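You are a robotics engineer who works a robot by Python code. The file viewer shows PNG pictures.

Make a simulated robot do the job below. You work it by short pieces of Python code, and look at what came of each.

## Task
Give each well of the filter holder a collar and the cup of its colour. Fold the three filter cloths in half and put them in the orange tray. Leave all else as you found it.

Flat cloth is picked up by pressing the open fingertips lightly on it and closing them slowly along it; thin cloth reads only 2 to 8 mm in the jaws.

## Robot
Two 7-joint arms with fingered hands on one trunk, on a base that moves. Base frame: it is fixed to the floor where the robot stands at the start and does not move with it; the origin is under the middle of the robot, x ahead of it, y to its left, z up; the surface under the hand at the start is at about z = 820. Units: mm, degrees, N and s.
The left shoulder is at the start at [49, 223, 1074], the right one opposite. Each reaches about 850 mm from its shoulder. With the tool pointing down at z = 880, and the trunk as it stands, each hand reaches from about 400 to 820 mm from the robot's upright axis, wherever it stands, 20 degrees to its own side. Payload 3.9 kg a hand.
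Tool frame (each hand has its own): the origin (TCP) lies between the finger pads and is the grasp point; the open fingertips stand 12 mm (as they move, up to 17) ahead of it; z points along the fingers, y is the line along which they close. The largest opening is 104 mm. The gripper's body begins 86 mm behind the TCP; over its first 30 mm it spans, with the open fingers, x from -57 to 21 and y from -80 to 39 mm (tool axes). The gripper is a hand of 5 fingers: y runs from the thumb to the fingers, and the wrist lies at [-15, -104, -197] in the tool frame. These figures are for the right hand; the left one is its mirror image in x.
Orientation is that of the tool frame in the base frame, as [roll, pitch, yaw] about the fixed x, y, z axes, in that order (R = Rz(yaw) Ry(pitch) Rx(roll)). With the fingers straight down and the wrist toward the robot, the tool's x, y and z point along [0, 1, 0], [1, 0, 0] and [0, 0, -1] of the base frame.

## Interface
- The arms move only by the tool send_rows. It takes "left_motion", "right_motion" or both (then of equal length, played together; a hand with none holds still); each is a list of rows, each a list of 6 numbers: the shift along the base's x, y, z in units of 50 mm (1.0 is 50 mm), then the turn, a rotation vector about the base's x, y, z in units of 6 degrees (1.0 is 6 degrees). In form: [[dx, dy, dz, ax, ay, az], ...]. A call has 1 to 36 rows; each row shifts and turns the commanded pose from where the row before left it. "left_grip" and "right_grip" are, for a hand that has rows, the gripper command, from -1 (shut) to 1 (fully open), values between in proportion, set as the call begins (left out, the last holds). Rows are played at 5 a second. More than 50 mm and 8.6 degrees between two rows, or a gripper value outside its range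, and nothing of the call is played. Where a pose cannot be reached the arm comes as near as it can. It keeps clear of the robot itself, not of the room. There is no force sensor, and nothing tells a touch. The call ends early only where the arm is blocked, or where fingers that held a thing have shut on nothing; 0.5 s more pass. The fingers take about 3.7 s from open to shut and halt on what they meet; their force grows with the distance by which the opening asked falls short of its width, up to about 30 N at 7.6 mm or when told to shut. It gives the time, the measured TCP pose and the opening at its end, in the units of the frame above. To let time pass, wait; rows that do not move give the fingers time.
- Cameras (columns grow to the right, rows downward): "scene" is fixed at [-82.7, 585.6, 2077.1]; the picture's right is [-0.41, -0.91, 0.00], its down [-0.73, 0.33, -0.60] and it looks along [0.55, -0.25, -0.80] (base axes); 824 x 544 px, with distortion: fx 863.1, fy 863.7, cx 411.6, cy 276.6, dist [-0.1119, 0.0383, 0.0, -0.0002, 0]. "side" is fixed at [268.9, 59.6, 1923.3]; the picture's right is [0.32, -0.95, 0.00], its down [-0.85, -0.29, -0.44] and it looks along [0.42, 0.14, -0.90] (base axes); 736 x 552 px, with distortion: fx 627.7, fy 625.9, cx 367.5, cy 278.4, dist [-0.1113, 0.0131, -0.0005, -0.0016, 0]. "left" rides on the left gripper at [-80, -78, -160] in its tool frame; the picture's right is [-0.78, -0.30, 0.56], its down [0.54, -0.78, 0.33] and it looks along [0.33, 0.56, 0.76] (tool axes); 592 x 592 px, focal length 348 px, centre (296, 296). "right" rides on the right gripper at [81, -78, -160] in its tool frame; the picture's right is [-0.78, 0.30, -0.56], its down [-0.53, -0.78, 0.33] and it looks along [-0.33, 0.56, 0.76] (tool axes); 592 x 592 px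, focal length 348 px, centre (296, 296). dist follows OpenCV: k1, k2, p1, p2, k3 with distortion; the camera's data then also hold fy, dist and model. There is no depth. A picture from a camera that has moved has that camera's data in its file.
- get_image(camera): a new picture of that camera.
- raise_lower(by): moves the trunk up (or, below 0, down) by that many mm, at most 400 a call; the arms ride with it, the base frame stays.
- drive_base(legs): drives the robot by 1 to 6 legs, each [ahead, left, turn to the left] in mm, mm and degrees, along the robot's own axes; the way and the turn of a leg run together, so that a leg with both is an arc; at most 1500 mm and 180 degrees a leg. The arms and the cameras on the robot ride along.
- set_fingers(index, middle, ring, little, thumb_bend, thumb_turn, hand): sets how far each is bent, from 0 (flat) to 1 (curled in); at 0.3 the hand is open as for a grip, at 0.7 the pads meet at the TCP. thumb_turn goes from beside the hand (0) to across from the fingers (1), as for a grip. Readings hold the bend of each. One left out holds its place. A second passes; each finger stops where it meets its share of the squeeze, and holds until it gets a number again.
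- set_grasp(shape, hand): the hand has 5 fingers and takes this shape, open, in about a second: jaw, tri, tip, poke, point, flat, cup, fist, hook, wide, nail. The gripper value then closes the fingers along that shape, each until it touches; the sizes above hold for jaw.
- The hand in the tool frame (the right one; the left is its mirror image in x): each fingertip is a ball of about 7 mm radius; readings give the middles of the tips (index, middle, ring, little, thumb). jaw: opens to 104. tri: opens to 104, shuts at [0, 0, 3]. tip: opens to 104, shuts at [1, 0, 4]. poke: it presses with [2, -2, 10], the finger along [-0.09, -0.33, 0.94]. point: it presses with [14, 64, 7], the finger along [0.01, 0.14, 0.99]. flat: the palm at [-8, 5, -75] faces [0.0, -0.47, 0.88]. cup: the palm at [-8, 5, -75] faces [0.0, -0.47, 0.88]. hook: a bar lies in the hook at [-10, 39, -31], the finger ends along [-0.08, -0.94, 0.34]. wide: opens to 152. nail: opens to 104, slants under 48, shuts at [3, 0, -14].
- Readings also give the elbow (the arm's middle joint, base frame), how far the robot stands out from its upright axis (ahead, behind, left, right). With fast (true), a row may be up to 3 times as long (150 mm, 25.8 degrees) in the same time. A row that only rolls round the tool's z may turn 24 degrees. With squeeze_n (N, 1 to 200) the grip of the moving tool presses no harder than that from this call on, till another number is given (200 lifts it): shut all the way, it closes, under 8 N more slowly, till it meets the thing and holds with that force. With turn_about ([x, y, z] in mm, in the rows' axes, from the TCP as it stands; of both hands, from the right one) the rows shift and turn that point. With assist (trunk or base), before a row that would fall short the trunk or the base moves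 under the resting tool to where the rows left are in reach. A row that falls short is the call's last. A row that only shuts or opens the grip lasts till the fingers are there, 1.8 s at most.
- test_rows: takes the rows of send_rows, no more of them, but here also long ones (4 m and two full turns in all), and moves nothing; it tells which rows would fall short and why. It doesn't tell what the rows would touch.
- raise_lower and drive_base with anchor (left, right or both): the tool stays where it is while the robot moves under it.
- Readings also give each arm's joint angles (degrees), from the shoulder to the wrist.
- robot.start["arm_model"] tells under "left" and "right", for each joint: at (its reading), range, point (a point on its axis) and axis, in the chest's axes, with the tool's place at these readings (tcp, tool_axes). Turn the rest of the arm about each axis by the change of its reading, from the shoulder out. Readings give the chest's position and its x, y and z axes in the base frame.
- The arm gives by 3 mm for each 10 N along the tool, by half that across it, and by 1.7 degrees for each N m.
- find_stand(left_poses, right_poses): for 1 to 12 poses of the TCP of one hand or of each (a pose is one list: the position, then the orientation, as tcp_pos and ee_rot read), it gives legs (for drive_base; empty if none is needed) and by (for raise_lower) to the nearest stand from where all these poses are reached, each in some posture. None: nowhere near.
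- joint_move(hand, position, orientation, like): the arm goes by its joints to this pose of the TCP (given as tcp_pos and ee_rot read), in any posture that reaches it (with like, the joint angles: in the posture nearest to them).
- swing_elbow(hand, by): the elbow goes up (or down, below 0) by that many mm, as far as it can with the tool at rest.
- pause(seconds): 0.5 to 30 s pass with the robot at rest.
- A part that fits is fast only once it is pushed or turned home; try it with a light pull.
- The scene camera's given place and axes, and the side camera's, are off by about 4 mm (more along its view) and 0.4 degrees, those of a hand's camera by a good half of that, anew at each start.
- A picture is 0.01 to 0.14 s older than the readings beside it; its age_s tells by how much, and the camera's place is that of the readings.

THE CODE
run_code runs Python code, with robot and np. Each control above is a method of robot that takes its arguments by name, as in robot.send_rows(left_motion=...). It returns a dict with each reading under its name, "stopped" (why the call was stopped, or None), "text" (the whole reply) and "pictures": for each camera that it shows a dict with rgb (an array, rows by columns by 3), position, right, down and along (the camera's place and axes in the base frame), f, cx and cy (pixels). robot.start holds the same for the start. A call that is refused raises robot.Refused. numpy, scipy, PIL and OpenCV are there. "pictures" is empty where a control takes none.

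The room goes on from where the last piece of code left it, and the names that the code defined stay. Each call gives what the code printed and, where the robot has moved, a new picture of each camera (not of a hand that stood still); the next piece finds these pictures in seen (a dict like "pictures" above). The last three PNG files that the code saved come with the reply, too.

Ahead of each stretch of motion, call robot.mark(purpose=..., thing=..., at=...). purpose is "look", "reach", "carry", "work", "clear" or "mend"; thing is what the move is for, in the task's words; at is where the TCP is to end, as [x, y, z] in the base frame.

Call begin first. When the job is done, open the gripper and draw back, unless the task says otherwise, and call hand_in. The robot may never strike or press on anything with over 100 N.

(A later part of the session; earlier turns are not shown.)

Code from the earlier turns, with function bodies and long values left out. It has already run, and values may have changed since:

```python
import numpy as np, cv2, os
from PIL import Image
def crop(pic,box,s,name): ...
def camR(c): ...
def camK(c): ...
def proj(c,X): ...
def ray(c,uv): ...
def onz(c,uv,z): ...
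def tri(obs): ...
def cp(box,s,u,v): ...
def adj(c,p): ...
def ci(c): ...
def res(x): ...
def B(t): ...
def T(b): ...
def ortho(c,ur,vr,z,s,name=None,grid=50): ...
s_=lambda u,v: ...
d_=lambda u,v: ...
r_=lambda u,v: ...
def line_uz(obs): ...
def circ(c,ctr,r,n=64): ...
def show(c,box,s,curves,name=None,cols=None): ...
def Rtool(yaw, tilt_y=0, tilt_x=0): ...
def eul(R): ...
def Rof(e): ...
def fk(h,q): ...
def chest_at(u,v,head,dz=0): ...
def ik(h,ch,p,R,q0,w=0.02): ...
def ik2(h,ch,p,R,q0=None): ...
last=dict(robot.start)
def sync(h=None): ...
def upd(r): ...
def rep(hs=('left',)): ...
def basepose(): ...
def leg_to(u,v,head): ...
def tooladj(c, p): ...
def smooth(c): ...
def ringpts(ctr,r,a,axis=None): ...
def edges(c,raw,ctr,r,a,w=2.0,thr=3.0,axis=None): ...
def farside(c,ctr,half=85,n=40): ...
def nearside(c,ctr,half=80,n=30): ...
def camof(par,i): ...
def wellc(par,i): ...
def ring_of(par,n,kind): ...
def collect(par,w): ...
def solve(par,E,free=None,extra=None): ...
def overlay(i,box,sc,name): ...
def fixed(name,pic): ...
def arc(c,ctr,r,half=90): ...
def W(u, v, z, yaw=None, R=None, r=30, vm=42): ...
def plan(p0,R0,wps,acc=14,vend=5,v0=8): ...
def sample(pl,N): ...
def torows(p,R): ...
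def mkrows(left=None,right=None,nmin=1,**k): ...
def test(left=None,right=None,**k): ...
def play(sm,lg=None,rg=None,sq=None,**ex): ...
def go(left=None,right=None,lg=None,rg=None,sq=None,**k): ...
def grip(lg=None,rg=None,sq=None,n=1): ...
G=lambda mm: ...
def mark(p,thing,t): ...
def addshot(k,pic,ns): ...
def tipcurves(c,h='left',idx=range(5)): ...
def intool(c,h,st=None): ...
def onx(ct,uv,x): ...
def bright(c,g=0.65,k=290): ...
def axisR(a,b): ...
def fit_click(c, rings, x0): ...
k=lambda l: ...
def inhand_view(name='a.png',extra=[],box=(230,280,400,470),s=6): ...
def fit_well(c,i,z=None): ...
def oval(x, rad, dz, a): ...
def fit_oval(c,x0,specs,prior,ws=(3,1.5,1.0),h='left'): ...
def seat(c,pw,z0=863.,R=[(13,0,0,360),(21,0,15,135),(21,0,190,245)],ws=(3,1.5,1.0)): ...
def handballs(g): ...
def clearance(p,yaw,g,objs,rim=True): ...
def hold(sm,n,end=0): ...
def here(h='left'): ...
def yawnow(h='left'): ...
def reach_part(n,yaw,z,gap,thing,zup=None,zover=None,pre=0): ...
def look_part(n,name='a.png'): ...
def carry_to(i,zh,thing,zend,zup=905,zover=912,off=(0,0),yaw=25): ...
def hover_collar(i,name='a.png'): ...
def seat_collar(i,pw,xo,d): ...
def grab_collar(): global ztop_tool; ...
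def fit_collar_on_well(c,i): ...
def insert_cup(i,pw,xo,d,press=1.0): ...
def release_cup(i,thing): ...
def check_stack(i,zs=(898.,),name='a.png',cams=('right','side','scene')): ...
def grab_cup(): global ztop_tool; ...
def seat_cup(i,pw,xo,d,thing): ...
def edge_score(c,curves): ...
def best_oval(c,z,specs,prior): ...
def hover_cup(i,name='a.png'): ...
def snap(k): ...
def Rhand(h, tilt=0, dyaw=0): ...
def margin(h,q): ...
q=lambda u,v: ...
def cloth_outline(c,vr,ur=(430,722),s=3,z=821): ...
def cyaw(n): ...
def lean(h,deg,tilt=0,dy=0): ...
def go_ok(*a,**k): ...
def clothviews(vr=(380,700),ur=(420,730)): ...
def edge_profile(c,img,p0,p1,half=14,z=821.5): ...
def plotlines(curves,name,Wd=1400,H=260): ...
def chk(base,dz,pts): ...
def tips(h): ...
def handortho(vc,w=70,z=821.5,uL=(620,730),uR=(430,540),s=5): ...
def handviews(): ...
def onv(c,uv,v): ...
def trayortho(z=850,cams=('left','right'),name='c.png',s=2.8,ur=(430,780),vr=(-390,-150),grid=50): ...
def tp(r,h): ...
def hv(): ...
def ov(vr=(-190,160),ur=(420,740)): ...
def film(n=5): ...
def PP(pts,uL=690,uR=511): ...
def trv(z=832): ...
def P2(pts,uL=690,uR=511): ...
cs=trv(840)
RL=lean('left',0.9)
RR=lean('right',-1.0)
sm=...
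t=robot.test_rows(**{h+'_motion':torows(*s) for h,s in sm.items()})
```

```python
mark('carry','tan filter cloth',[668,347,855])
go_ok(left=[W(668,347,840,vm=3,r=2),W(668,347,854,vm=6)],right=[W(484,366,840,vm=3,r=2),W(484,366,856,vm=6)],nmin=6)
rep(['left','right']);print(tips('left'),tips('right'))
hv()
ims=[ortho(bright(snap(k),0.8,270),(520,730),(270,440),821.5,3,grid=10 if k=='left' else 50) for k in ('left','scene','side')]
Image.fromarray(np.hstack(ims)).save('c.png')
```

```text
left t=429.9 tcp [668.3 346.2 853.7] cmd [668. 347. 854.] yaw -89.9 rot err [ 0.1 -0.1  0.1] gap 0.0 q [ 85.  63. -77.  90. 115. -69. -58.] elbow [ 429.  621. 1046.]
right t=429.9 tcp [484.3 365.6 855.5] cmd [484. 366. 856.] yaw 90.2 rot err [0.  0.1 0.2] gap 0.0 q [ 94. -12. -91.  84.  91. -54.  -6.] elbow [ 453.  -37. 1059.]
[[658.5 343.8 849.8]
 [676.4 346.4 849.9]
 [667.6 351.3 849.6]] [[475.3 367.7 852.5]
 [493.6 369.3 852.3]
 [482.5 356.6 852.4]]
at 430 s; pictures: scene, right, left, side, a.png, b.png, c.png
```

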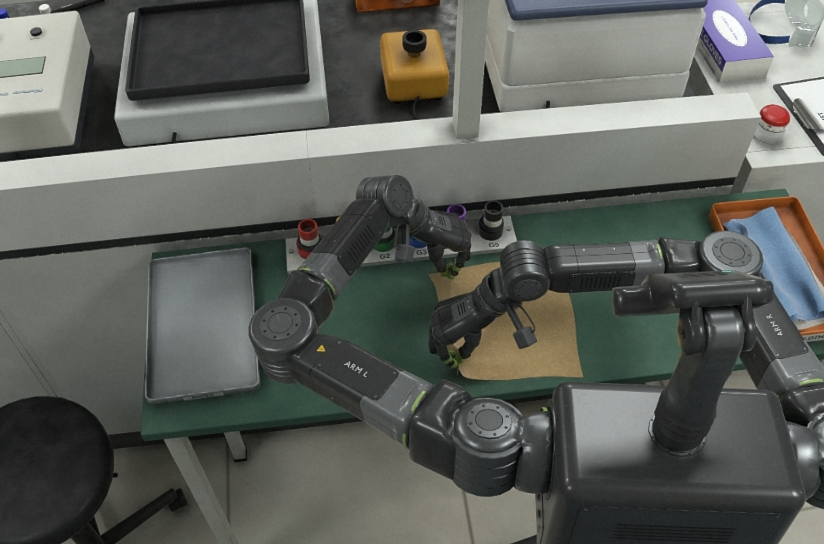

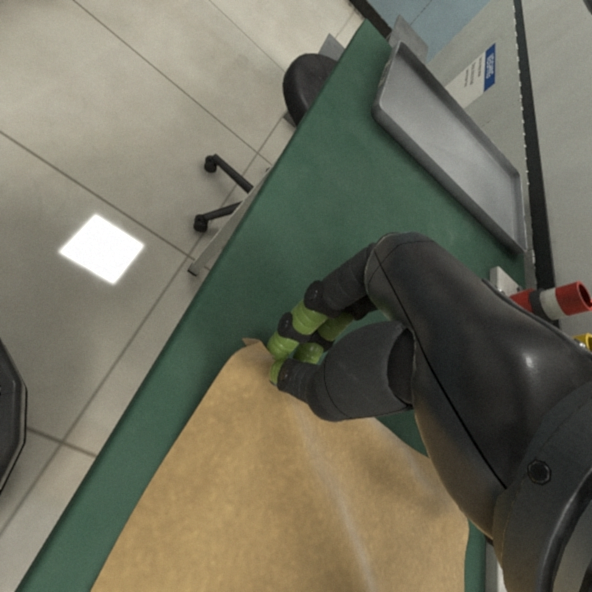

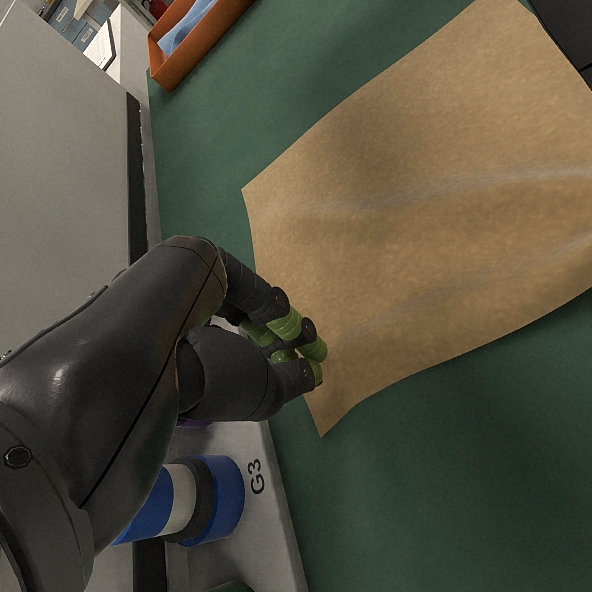

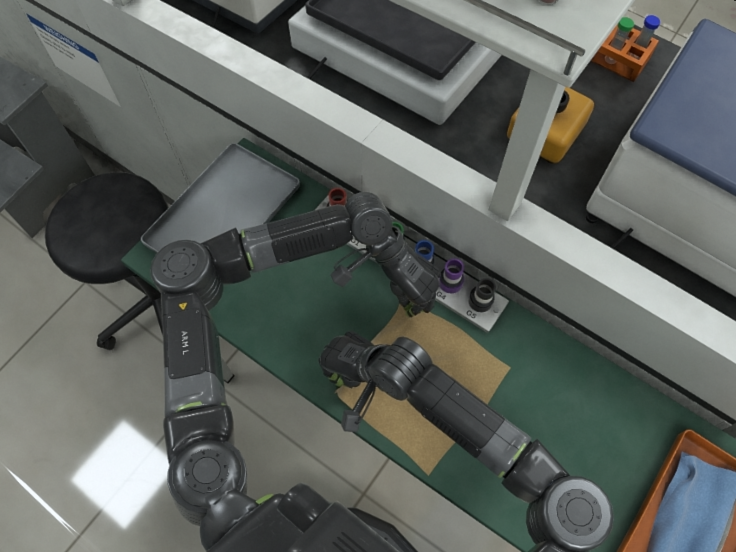

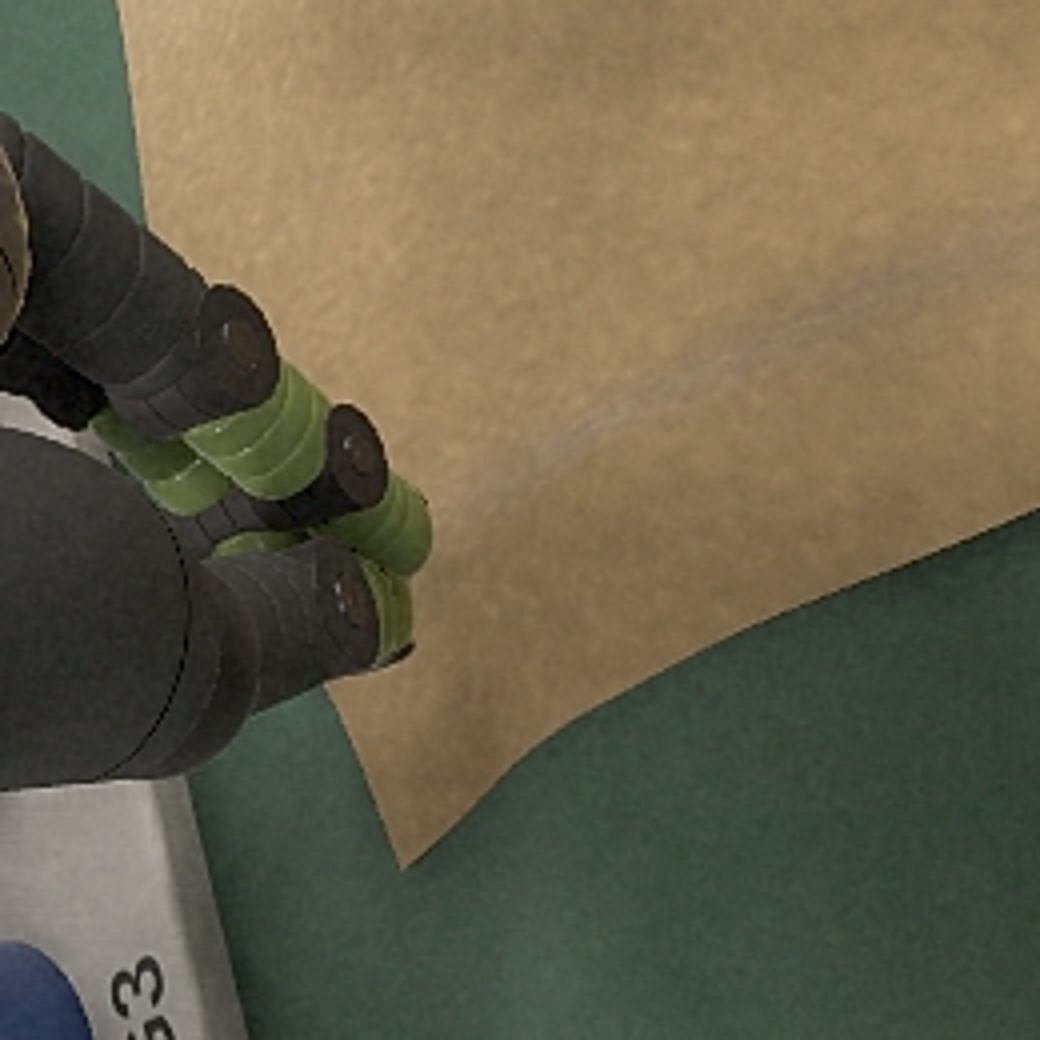

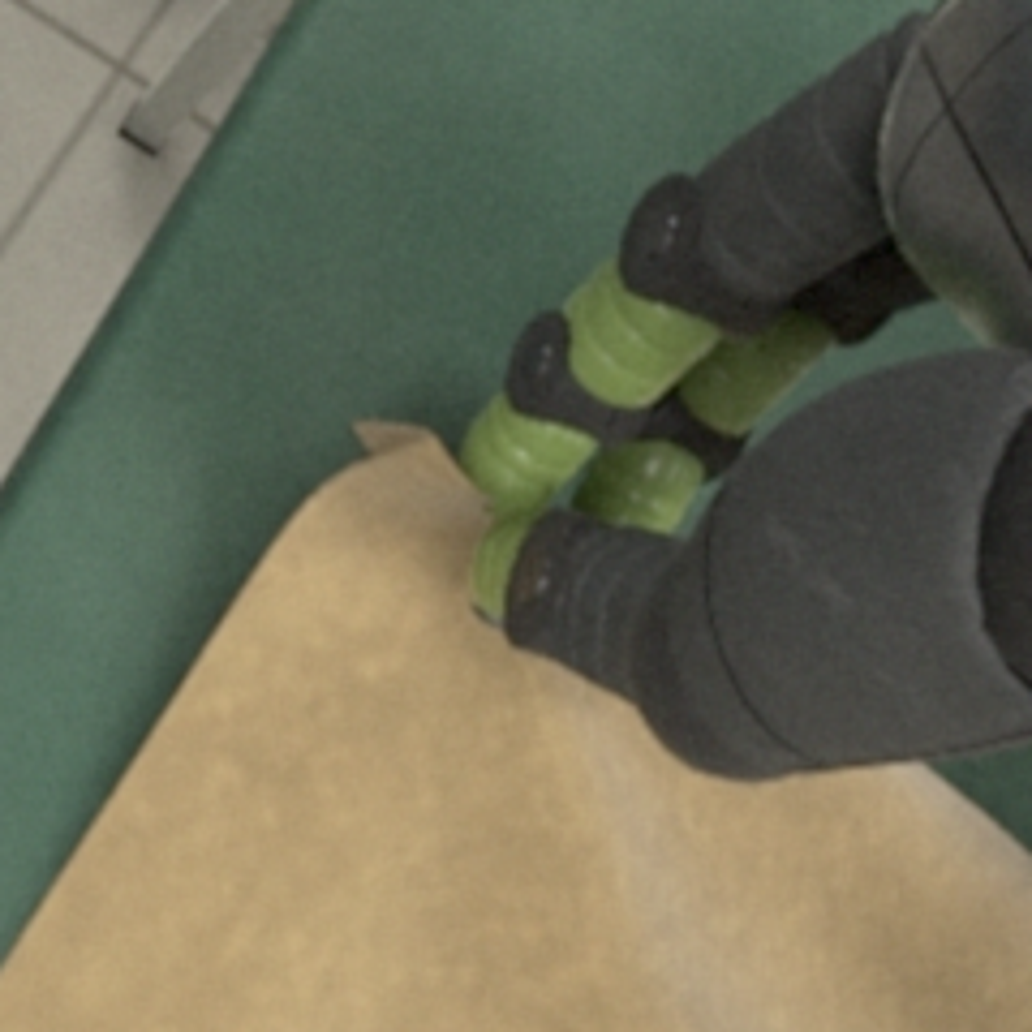

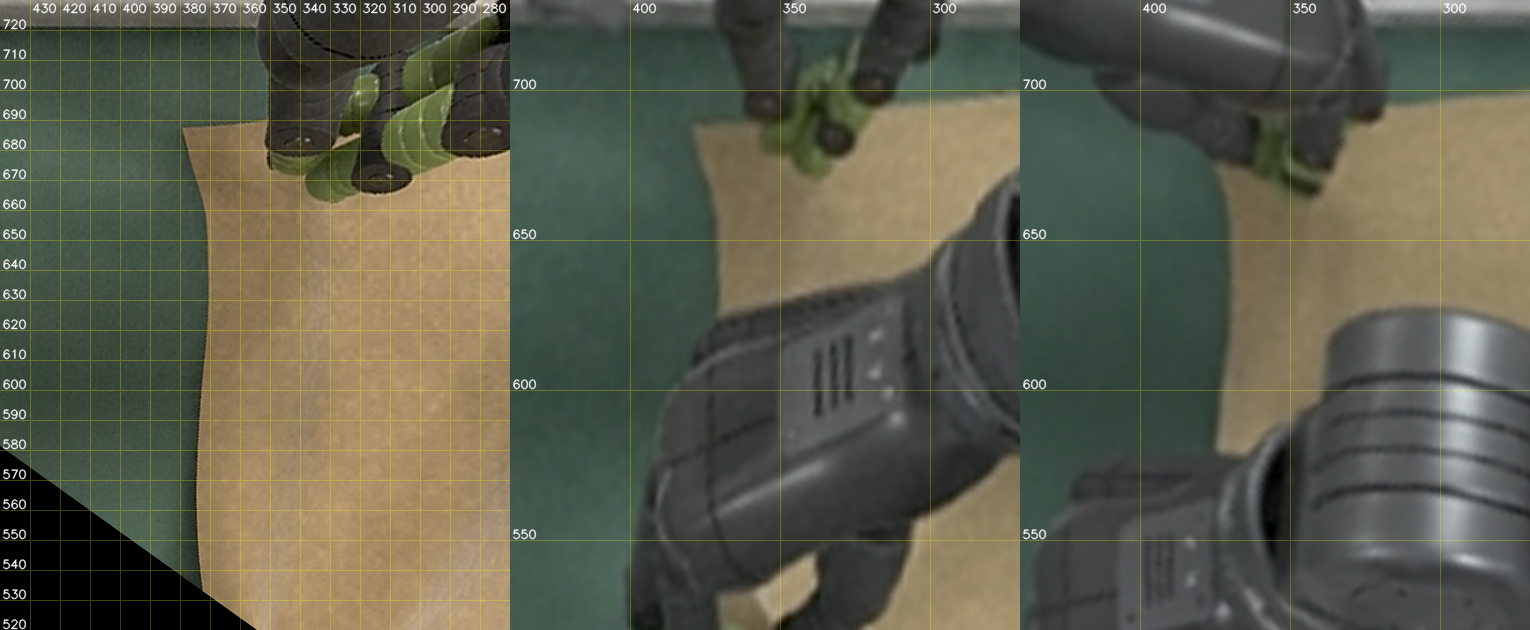

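```python
RL=lean('left',0.4,0,2)
mark('mend','tan filter cloth',[658,349,830])
go_ok(left=[W(662,350,852,R=RL,r=4,vm=4),W(658,350.5,837,vm=5)],lg=G(39),sq=13,nmin=7)
rep(['left','right']);print(tips('left'),tips('right'))
hv();handortho(350,uL=(600,710),uR=(425,535))
```

```text
left t=431.9 tcp [658.4 349.4 836.4] cmd [658.  350.5 837. ] yaw -87.9 rot err [-0.1  0.   0.1] gap 39.3 q [ 83.  65. -78.  93. 114. -66. -56.] elbow [ 420.  628. 1042.]
right t=431.9 tcp [484.3 365.7 855.3] cmd [484. 366. 856.] yaw 90.2 rot err [-0.1  0.1  0.2] gap 0.0 q [ 94. -12. -91.  84.  91. -54.  -6.] elbow [ 453.  -37. 1059.]
[[650.9 322.5 832.8]
 [668.6 322.7 832.2]
 [657.8 377.8 832.4]] [[475.3 367.8 852.3]
 [493.6 369.5 852.1]
 [482.6 356.7 852.2]]
at 432 s; pictures: scene, left, side, a.png, b.png, c.png
```

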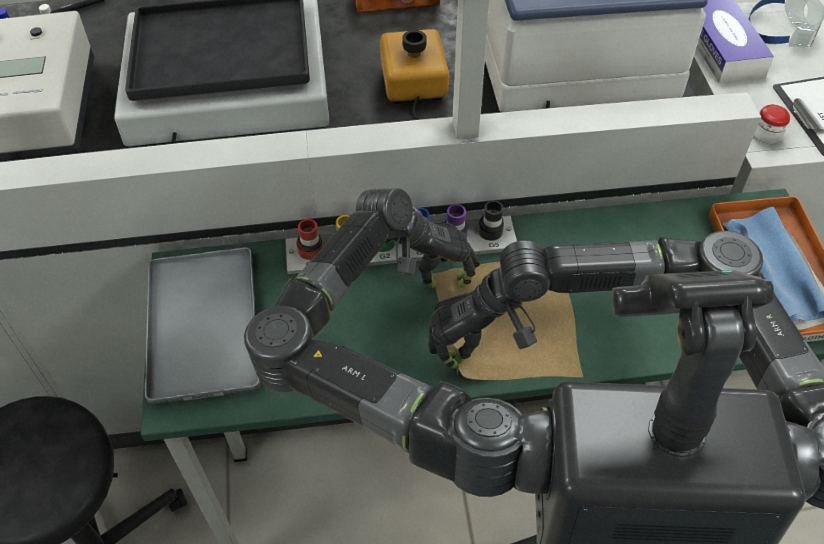

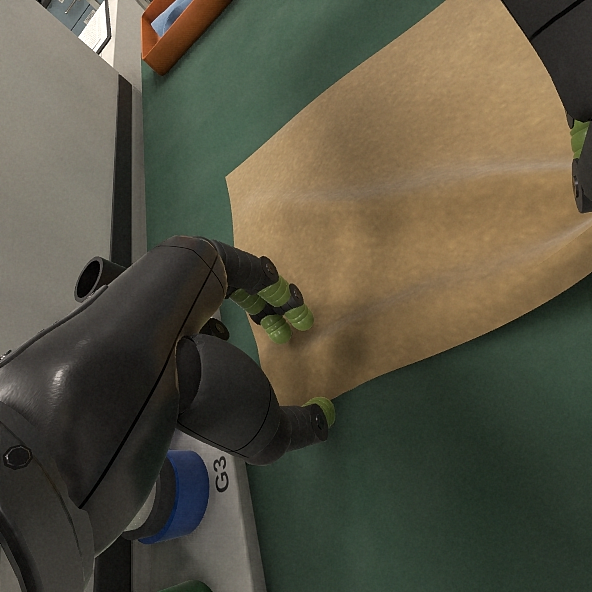

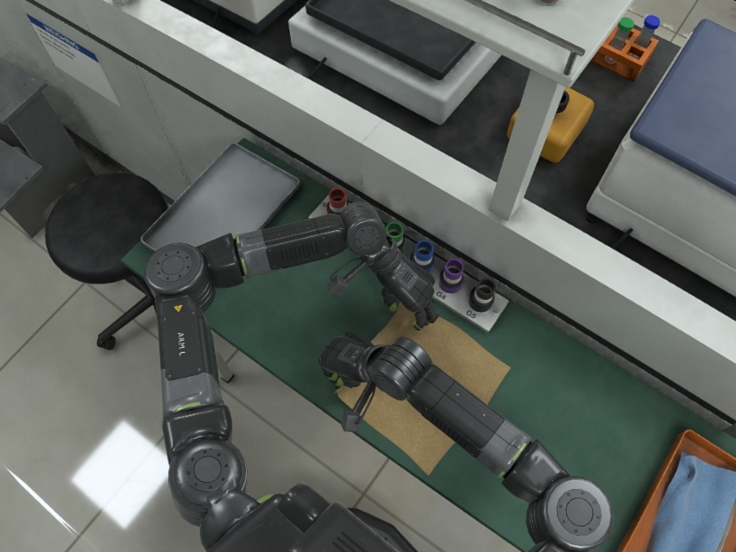

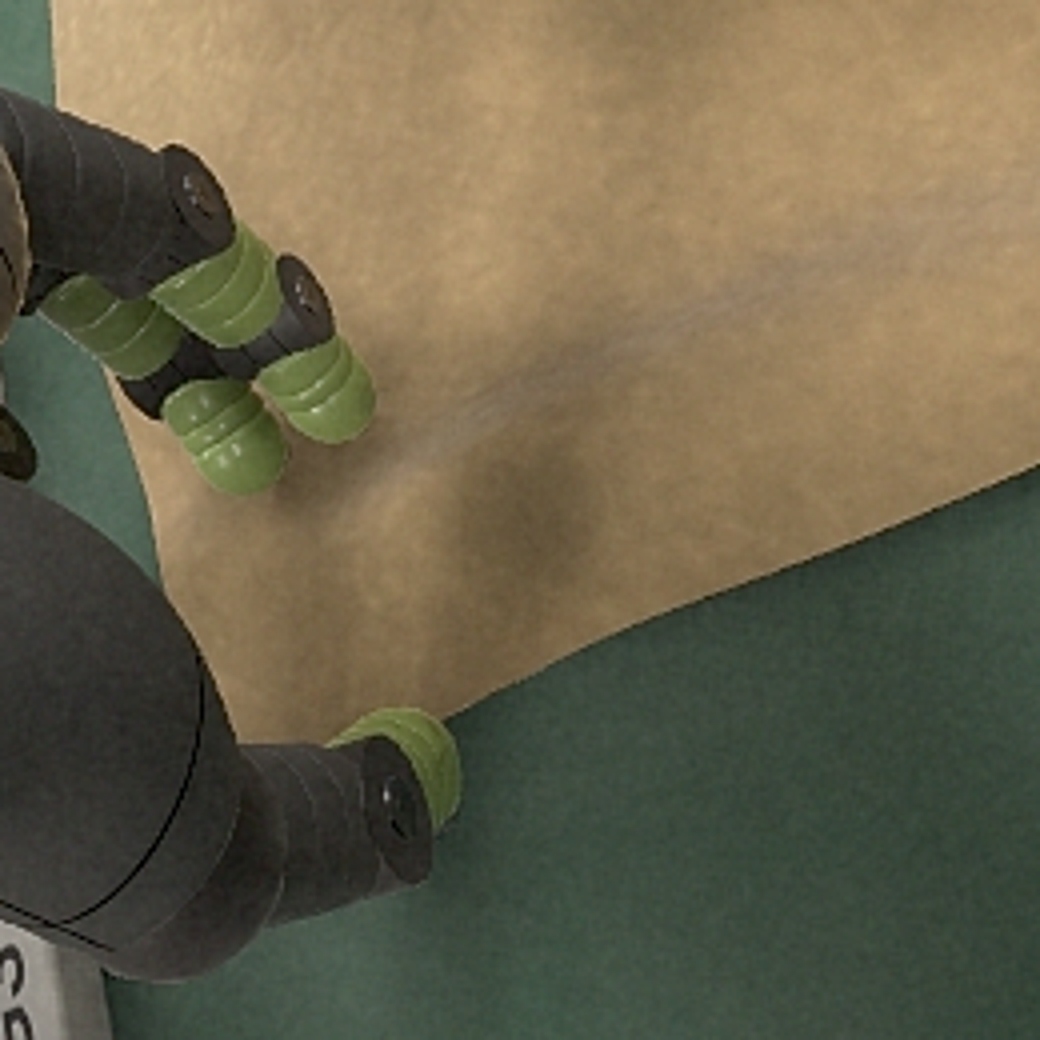

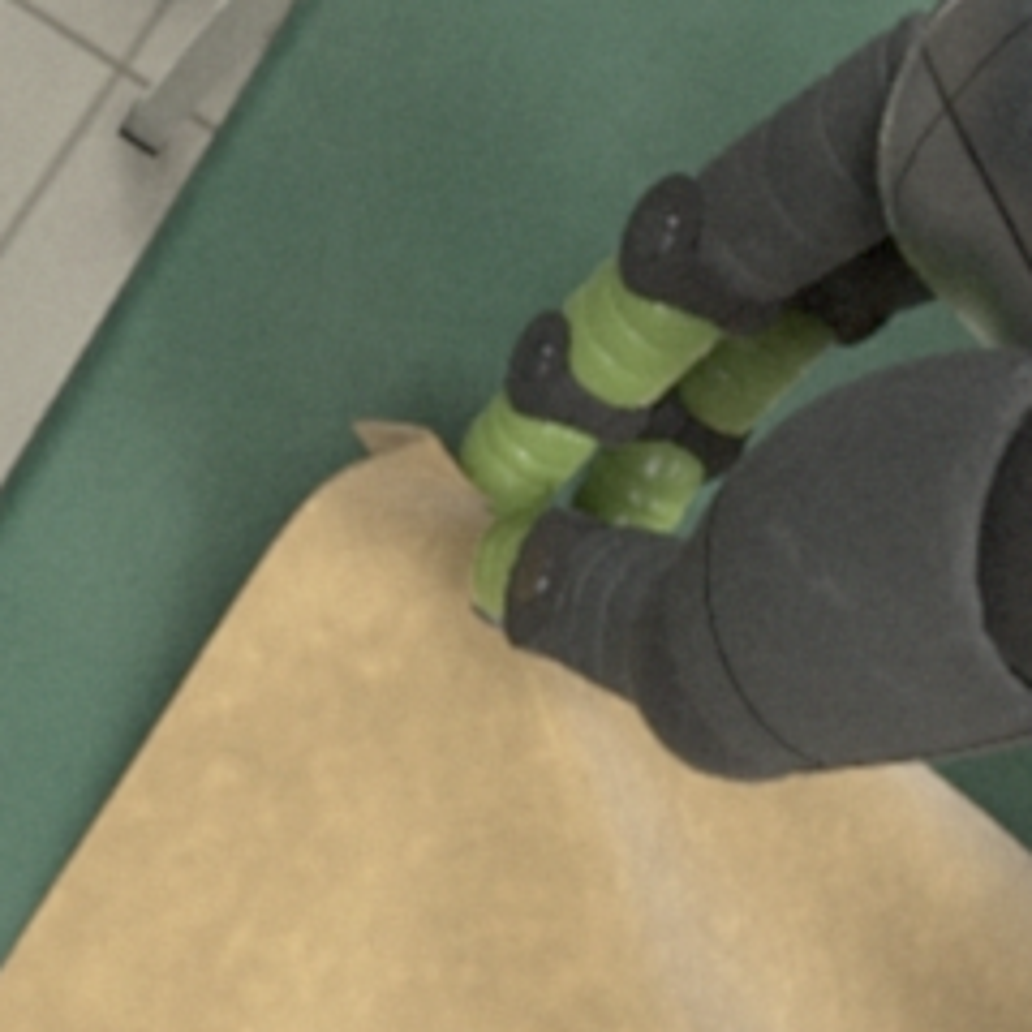

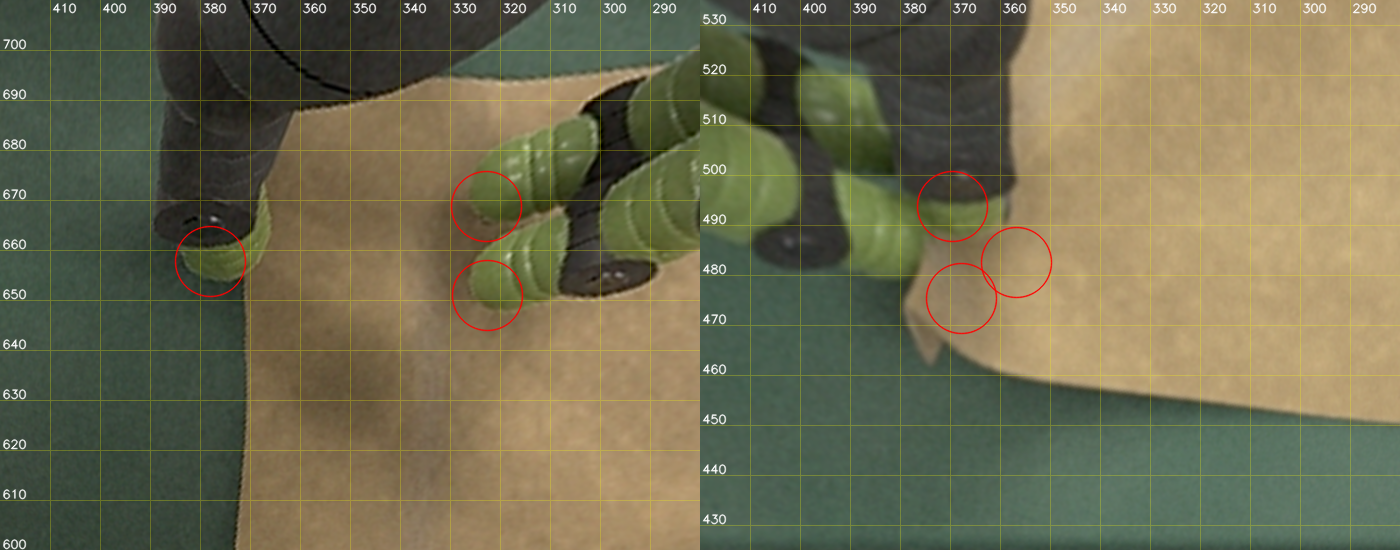

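```python
go_ok(left=[W(658,349,830.2,vm=5)],nmin=3)
print(tips('left'))
go_ok(left=[W(658.2,344.5,830.3,r=2,vm=2),W(658.3,342.5,831.4,vm=2)],lg=-1,sq=13,nmin=6)
upd(robot.pause(seconds=0.5))
rep(['left','right']);print(tips('left'),tips('right'))
hv()
```

```text
[[650.8 322.1 827.6]
 [668.4 321.5 827.6]
 [657.5 376.6 827.8]]
left t=435.2 tcp [658.8 340.6 833. ] cmd [658.3 342.5 831.4] yaw -87.9 rot err [-0.1  0.   0.1] gap 0.0 q [ 83.  64. -78.  93. 113. -65. -55.] elbow [ 424.  624. 1039.]
right t=435.2 tcp [483.8 365.6 855.8] cmd [484. 366. 856.] yaw 90.3 rot err [0.  0.1 0.3] gap 0.0 q [ 94. -12. -91.  84.  91. -54.  -6.] elbow [ 453.  -37. 1059.]
[[650.  339.  829.7]
 [667.2 340.4 828.3]
 [658.1 353.  828.7]] [[474.8 367.7 852.8]
 [493.1 369.4 852.6]
 [482.1 356.7 852.7]]
at 436 s; pictures: scene, left, side, a.png, b.png
```

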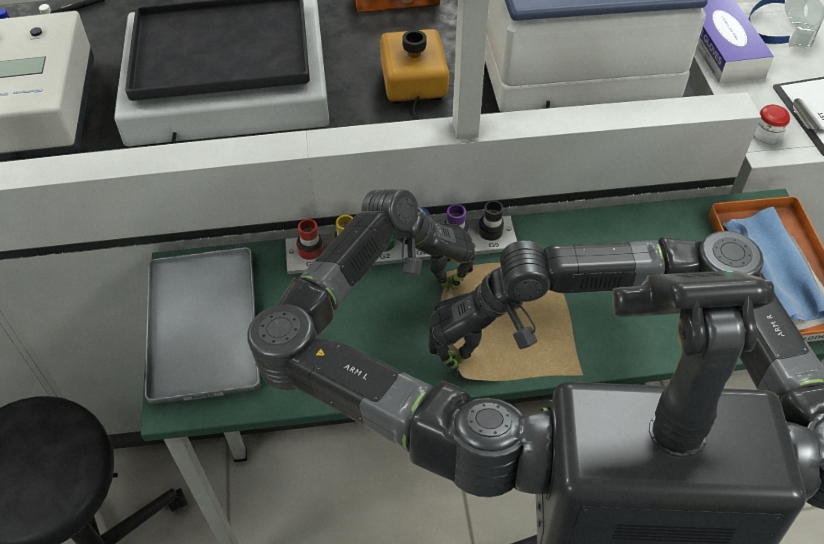

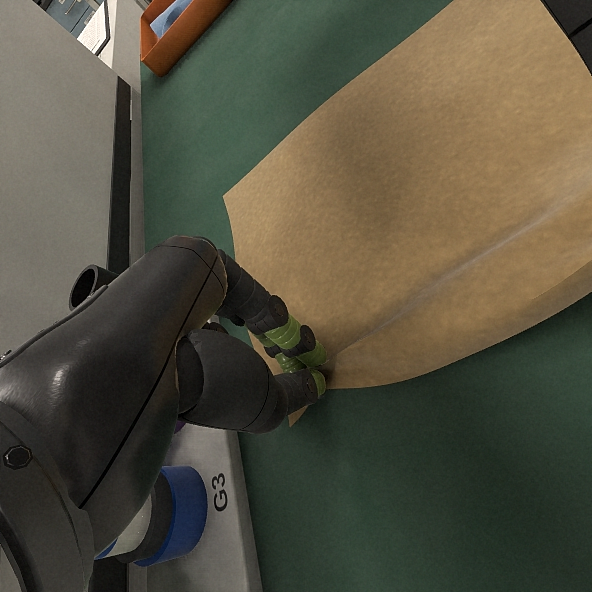

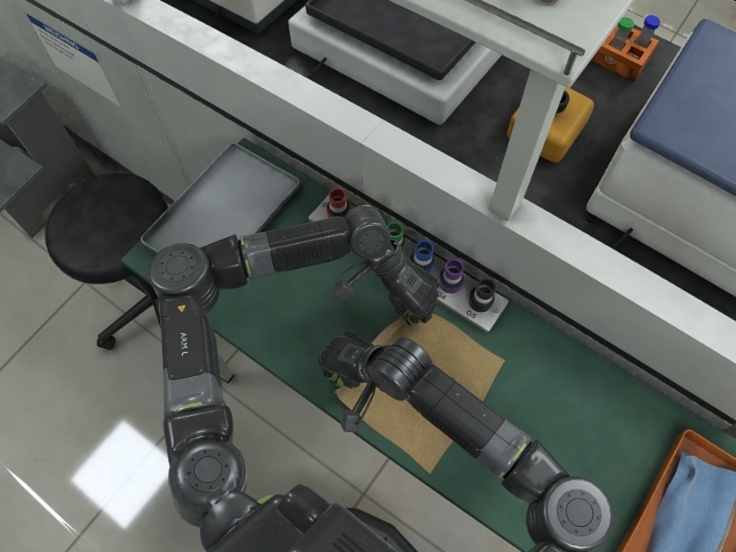

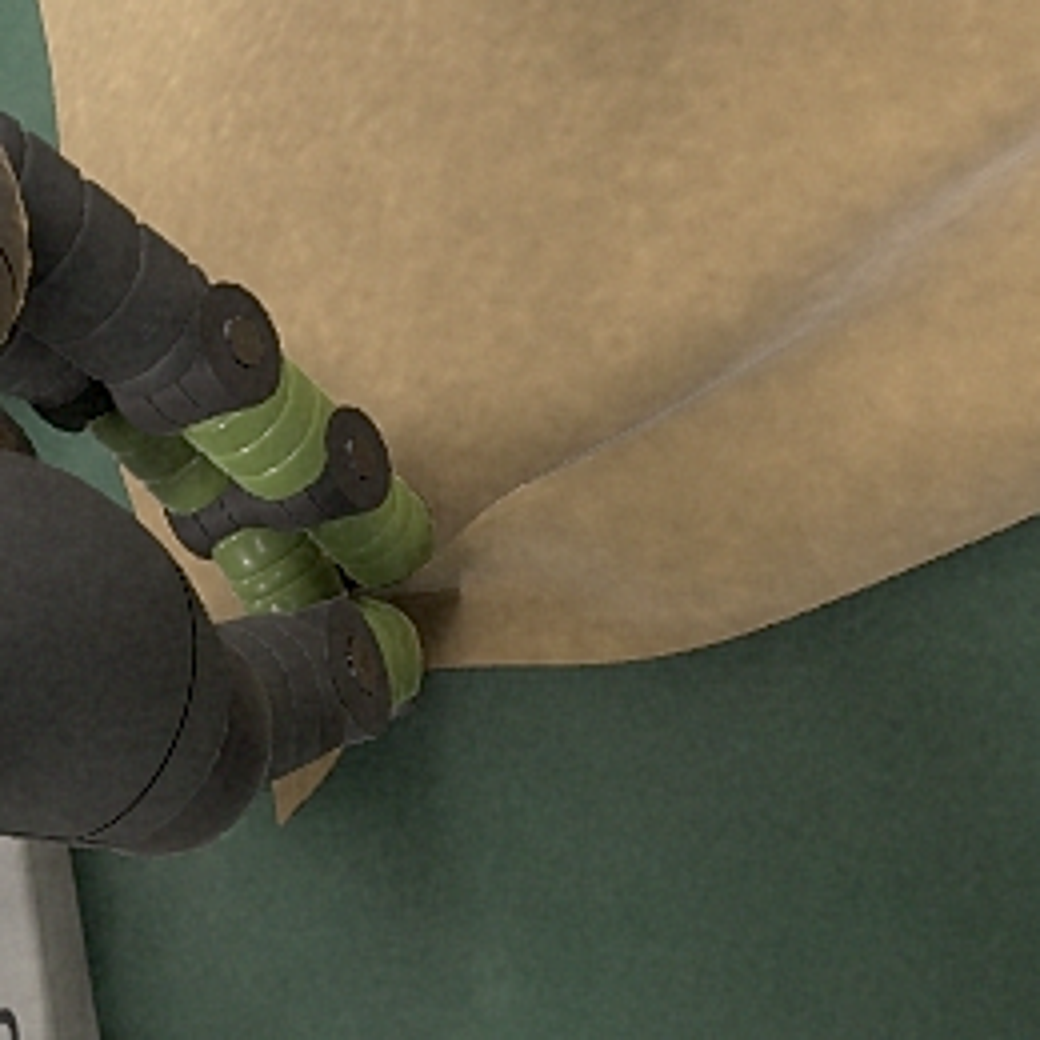

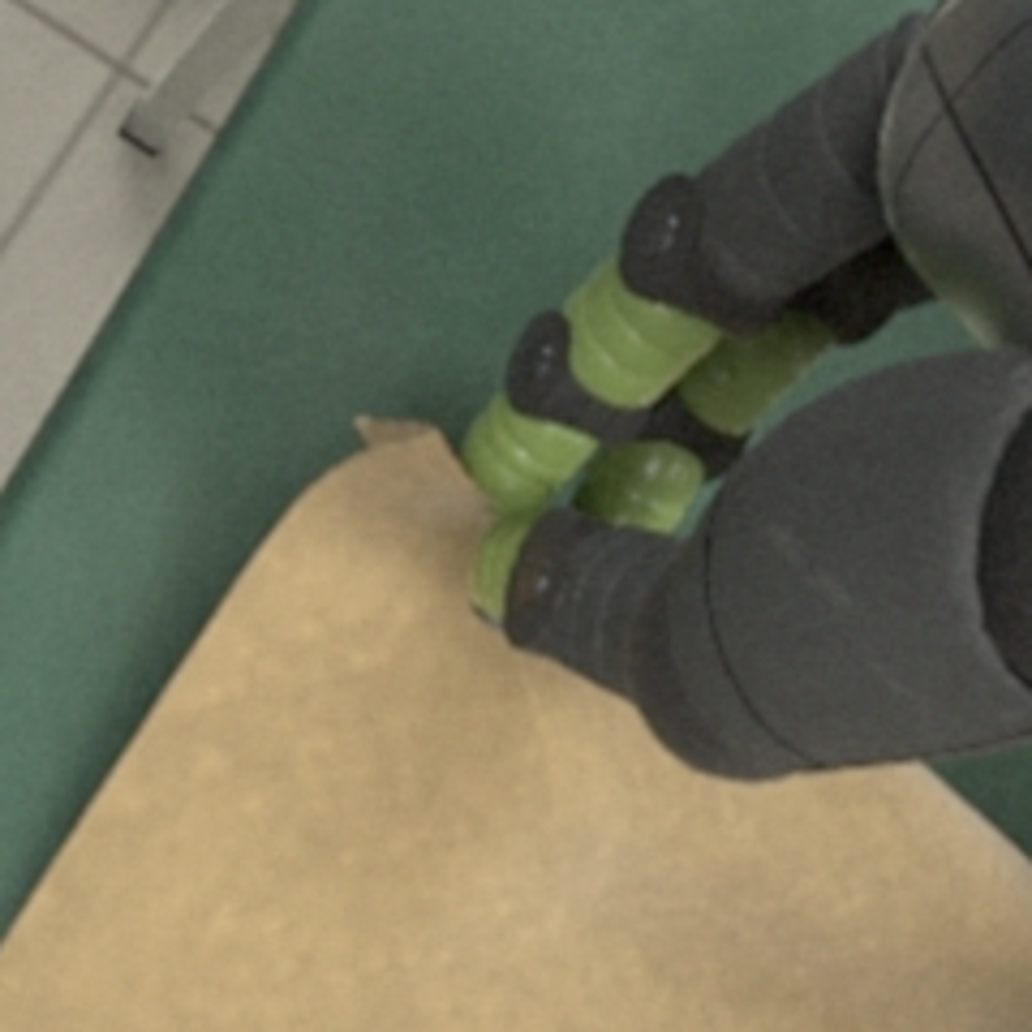

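```python
RL=lean('left',0.2,0,1);RR=lean('right',-0.5)
mark('carry','tan filter cloth',[658,340,885])
go_ok(left=[W(658.3,342,845,vm=3,r=4),W(658,338,885,R=RL,vm=7)],right=[W(484,365,858,vm=1,r=1),W(484,352,885,R=RR,vm=4)],nmin=9)
rep(['left','right']);print(tips('left'),tips('right'))
hv()
```

```text
left t=438.0 tcp [658.5 337.8 884.2] cmd [658. 338. 885.] yaw -88.9 rot err [0.2 0.  0.1] gap 0.0 q [ 87.  63. -75.  94. 114. -72. -51.] elbow [ 429.  622. 1053.]
right t=438.0 tcp [483.4 351.6 885. ] cmd [484. 352. 885.] yaw 90.2 rot err [-0.1  0.1  0.2] gap 0.0 q [ 97.  -9. -88.  88.  92. -56.  -6.] elbow [ 453.  -53. 1072.]
[[651.  335.9 880.9]
 [665.5 336.8 879. ]
 [658.2 349.2 880.1]] [[474.4 353.7 882. ]
 [492.7 355.4 881.8]
 [481.7 342.7 881.8]]
at 438 s; pictures: scene, right, left, side, a.png, b.png
```

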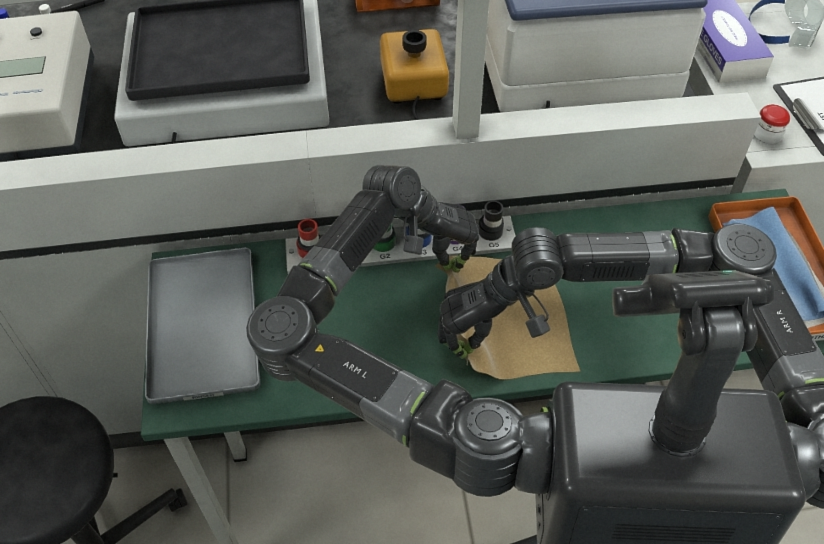

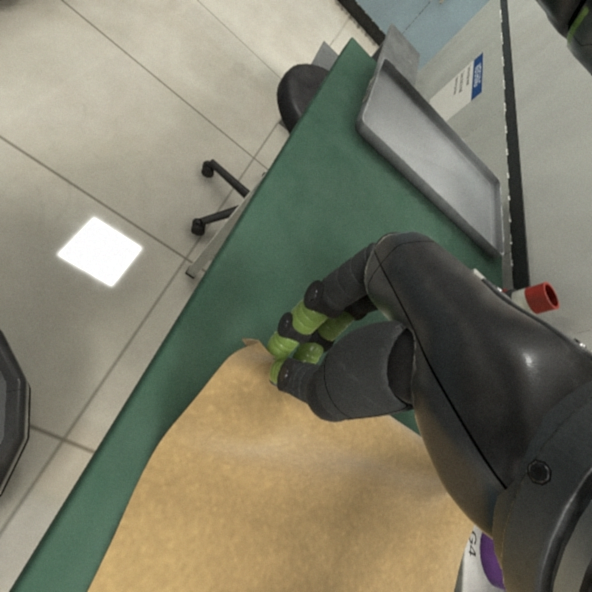

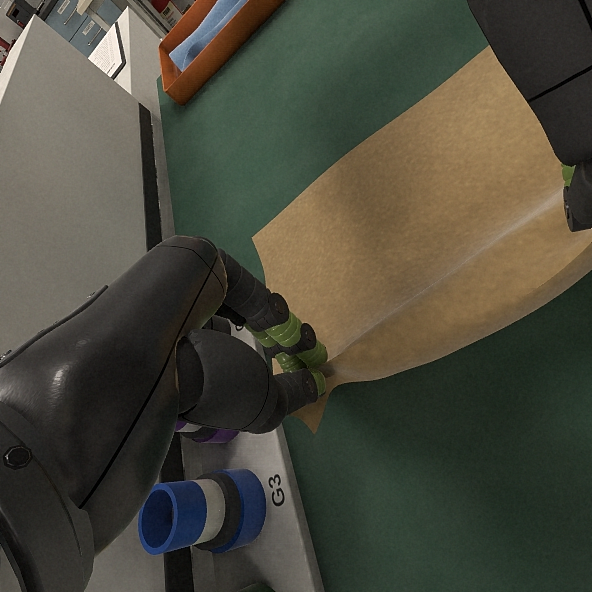

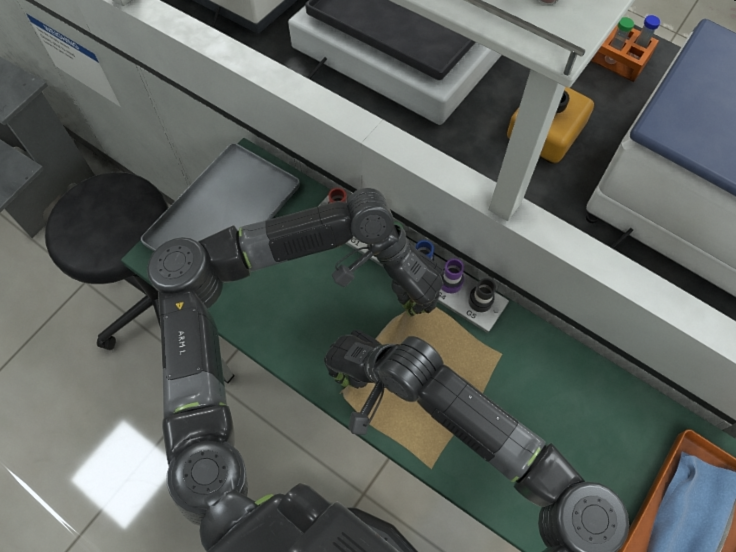

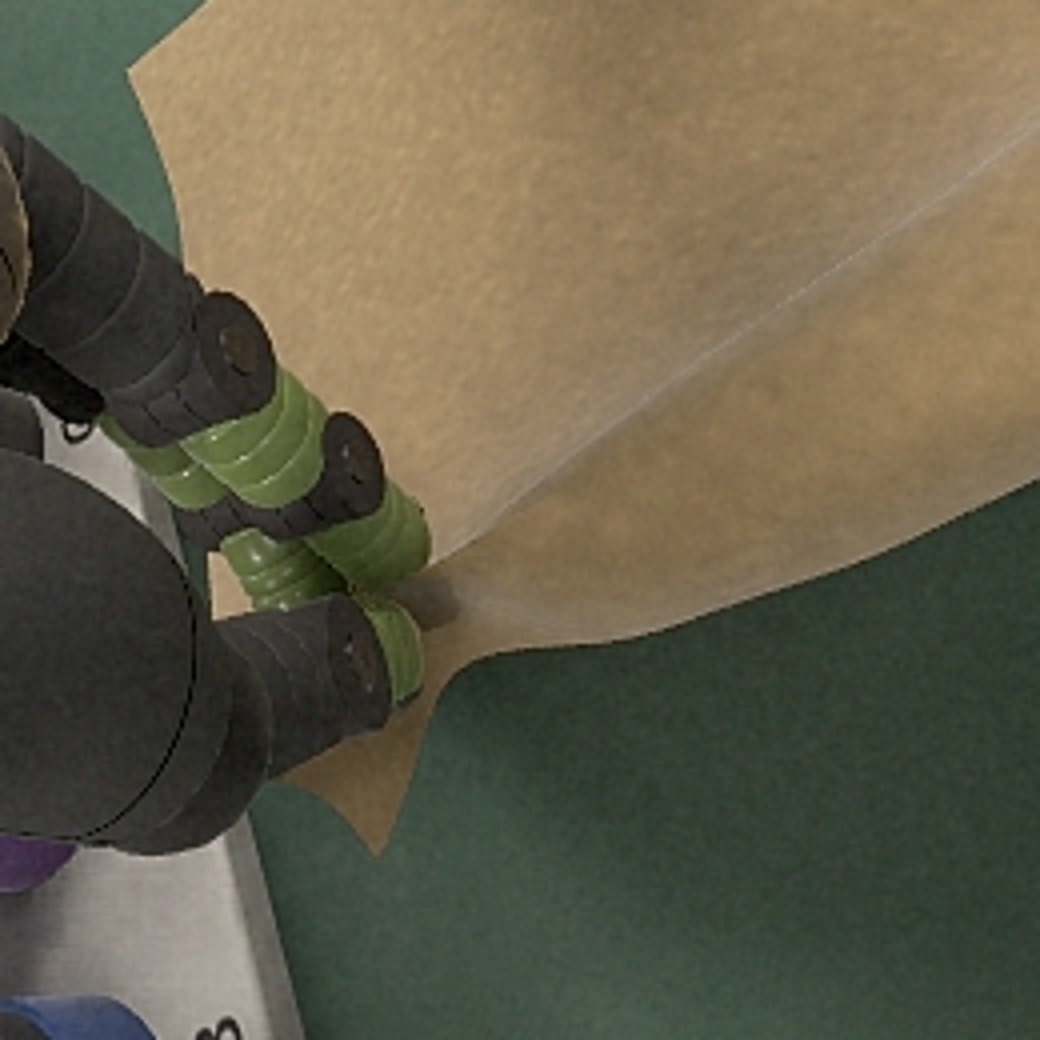

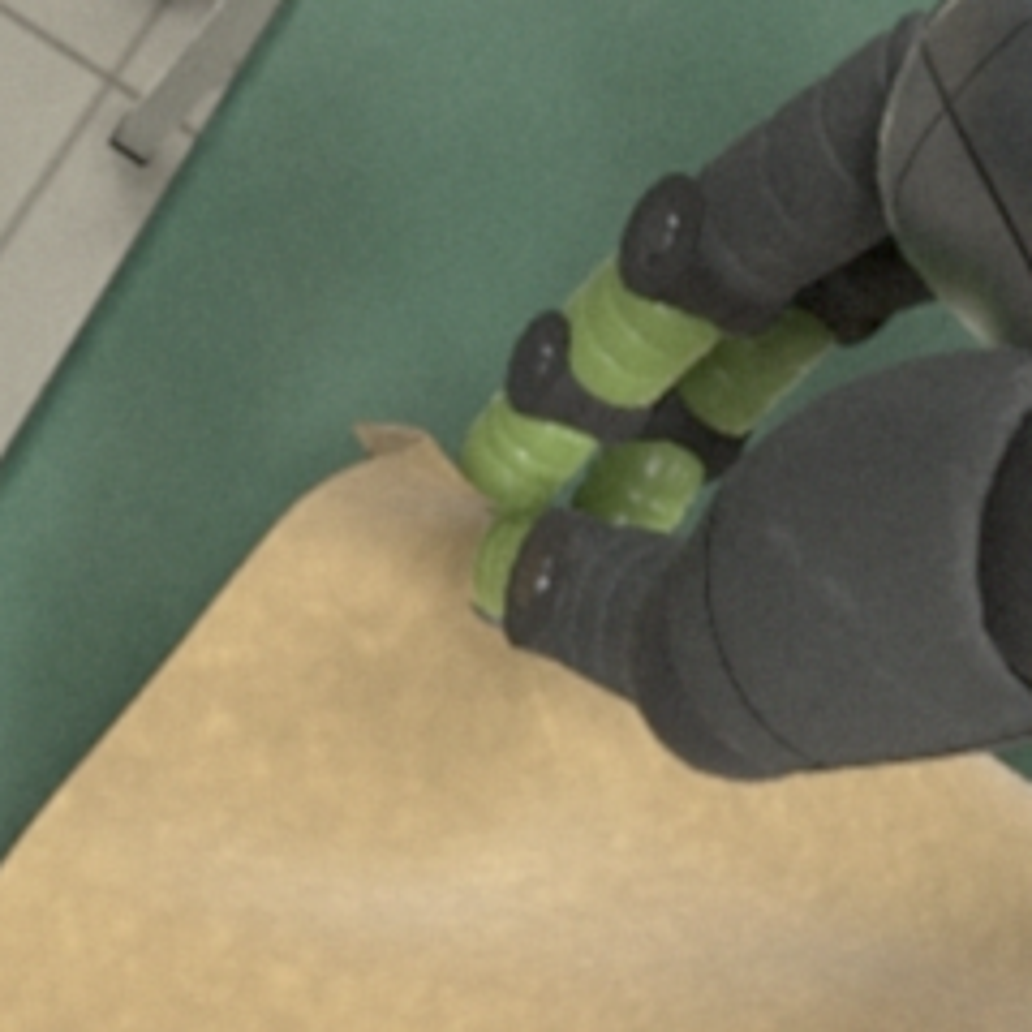

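```python
RL=lean('left',0);RR=lean('right',0)
mark('carry','tan filter cloth',[680,170,1110])
sm=mkrows(left=[W(659,305,945,r=50,vm=16),W(664,225,1050,R=RL,r=40,vm=20),W(680,170,1110,vm=16)],right=[W(484,315,945,r=50,vm=16),W(489,233,1050,R=RR,r=40,vm=20),W(505,178,1110,vm=16)],acc=5,v0=4)
t=robot.test_rows(**{h+'_motion':torows(*s) for h,s in sm.items()});print(t['text'][:30])
if t['text'].startswith('every'):
    try: play(sm)
    except RuntimeError: pass
rep(['left','right']);print(tips('left'),tips('right'))
cs={k:snap(k) for k in ('scene','side','left','right')}
crop(bright(cs['scene'],0.8,220),(510,130,680,380),4,'a.png')
crop(bright(cs['side'],0.8,220),(400,300,600,500),5,'b.png')
Image.fromarray(np.hstack([bright(cs[k],0.8,270)['rgb'] for k in ('left','right')])).resize((1776,888),Image.BICUBIC).save('c.png')
```

```text
every row is in reach
left fin
left t=442.0 tcp [ 680.9  168.8 1109.4] cmd [ 680.  170. 1110.] yaw -89.8 rot err [-0.2 -0.2  0.2] gap 0.0 q [113.  31. -72.  69. 115. -88. -32.] elbow [ 516.  471. 1161.]
right t=442.0 tcp [ 505.1  177.5 1110.4] cmd [ 505.  178. 1110.] yaw 90.2 rot err [-0.   0.   0.2] gap 0.0 q [116.  14. -70.  90. 120. -78. -18.] elbow [ 412. -182. 1184.]
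[[ 673.4  167.  1106.1]
 [ 687.9  167.7 1104.2]
 [ 680.8  180.1 1105.3]] [[ 496.1  179.7 1107.4]
 [ 514.4  181.4 1107.3]
 [ 503.3  168.6 1107.1]]
at 442 s; pictures: scene, right, left, side, a.png, b.png, c.png
```

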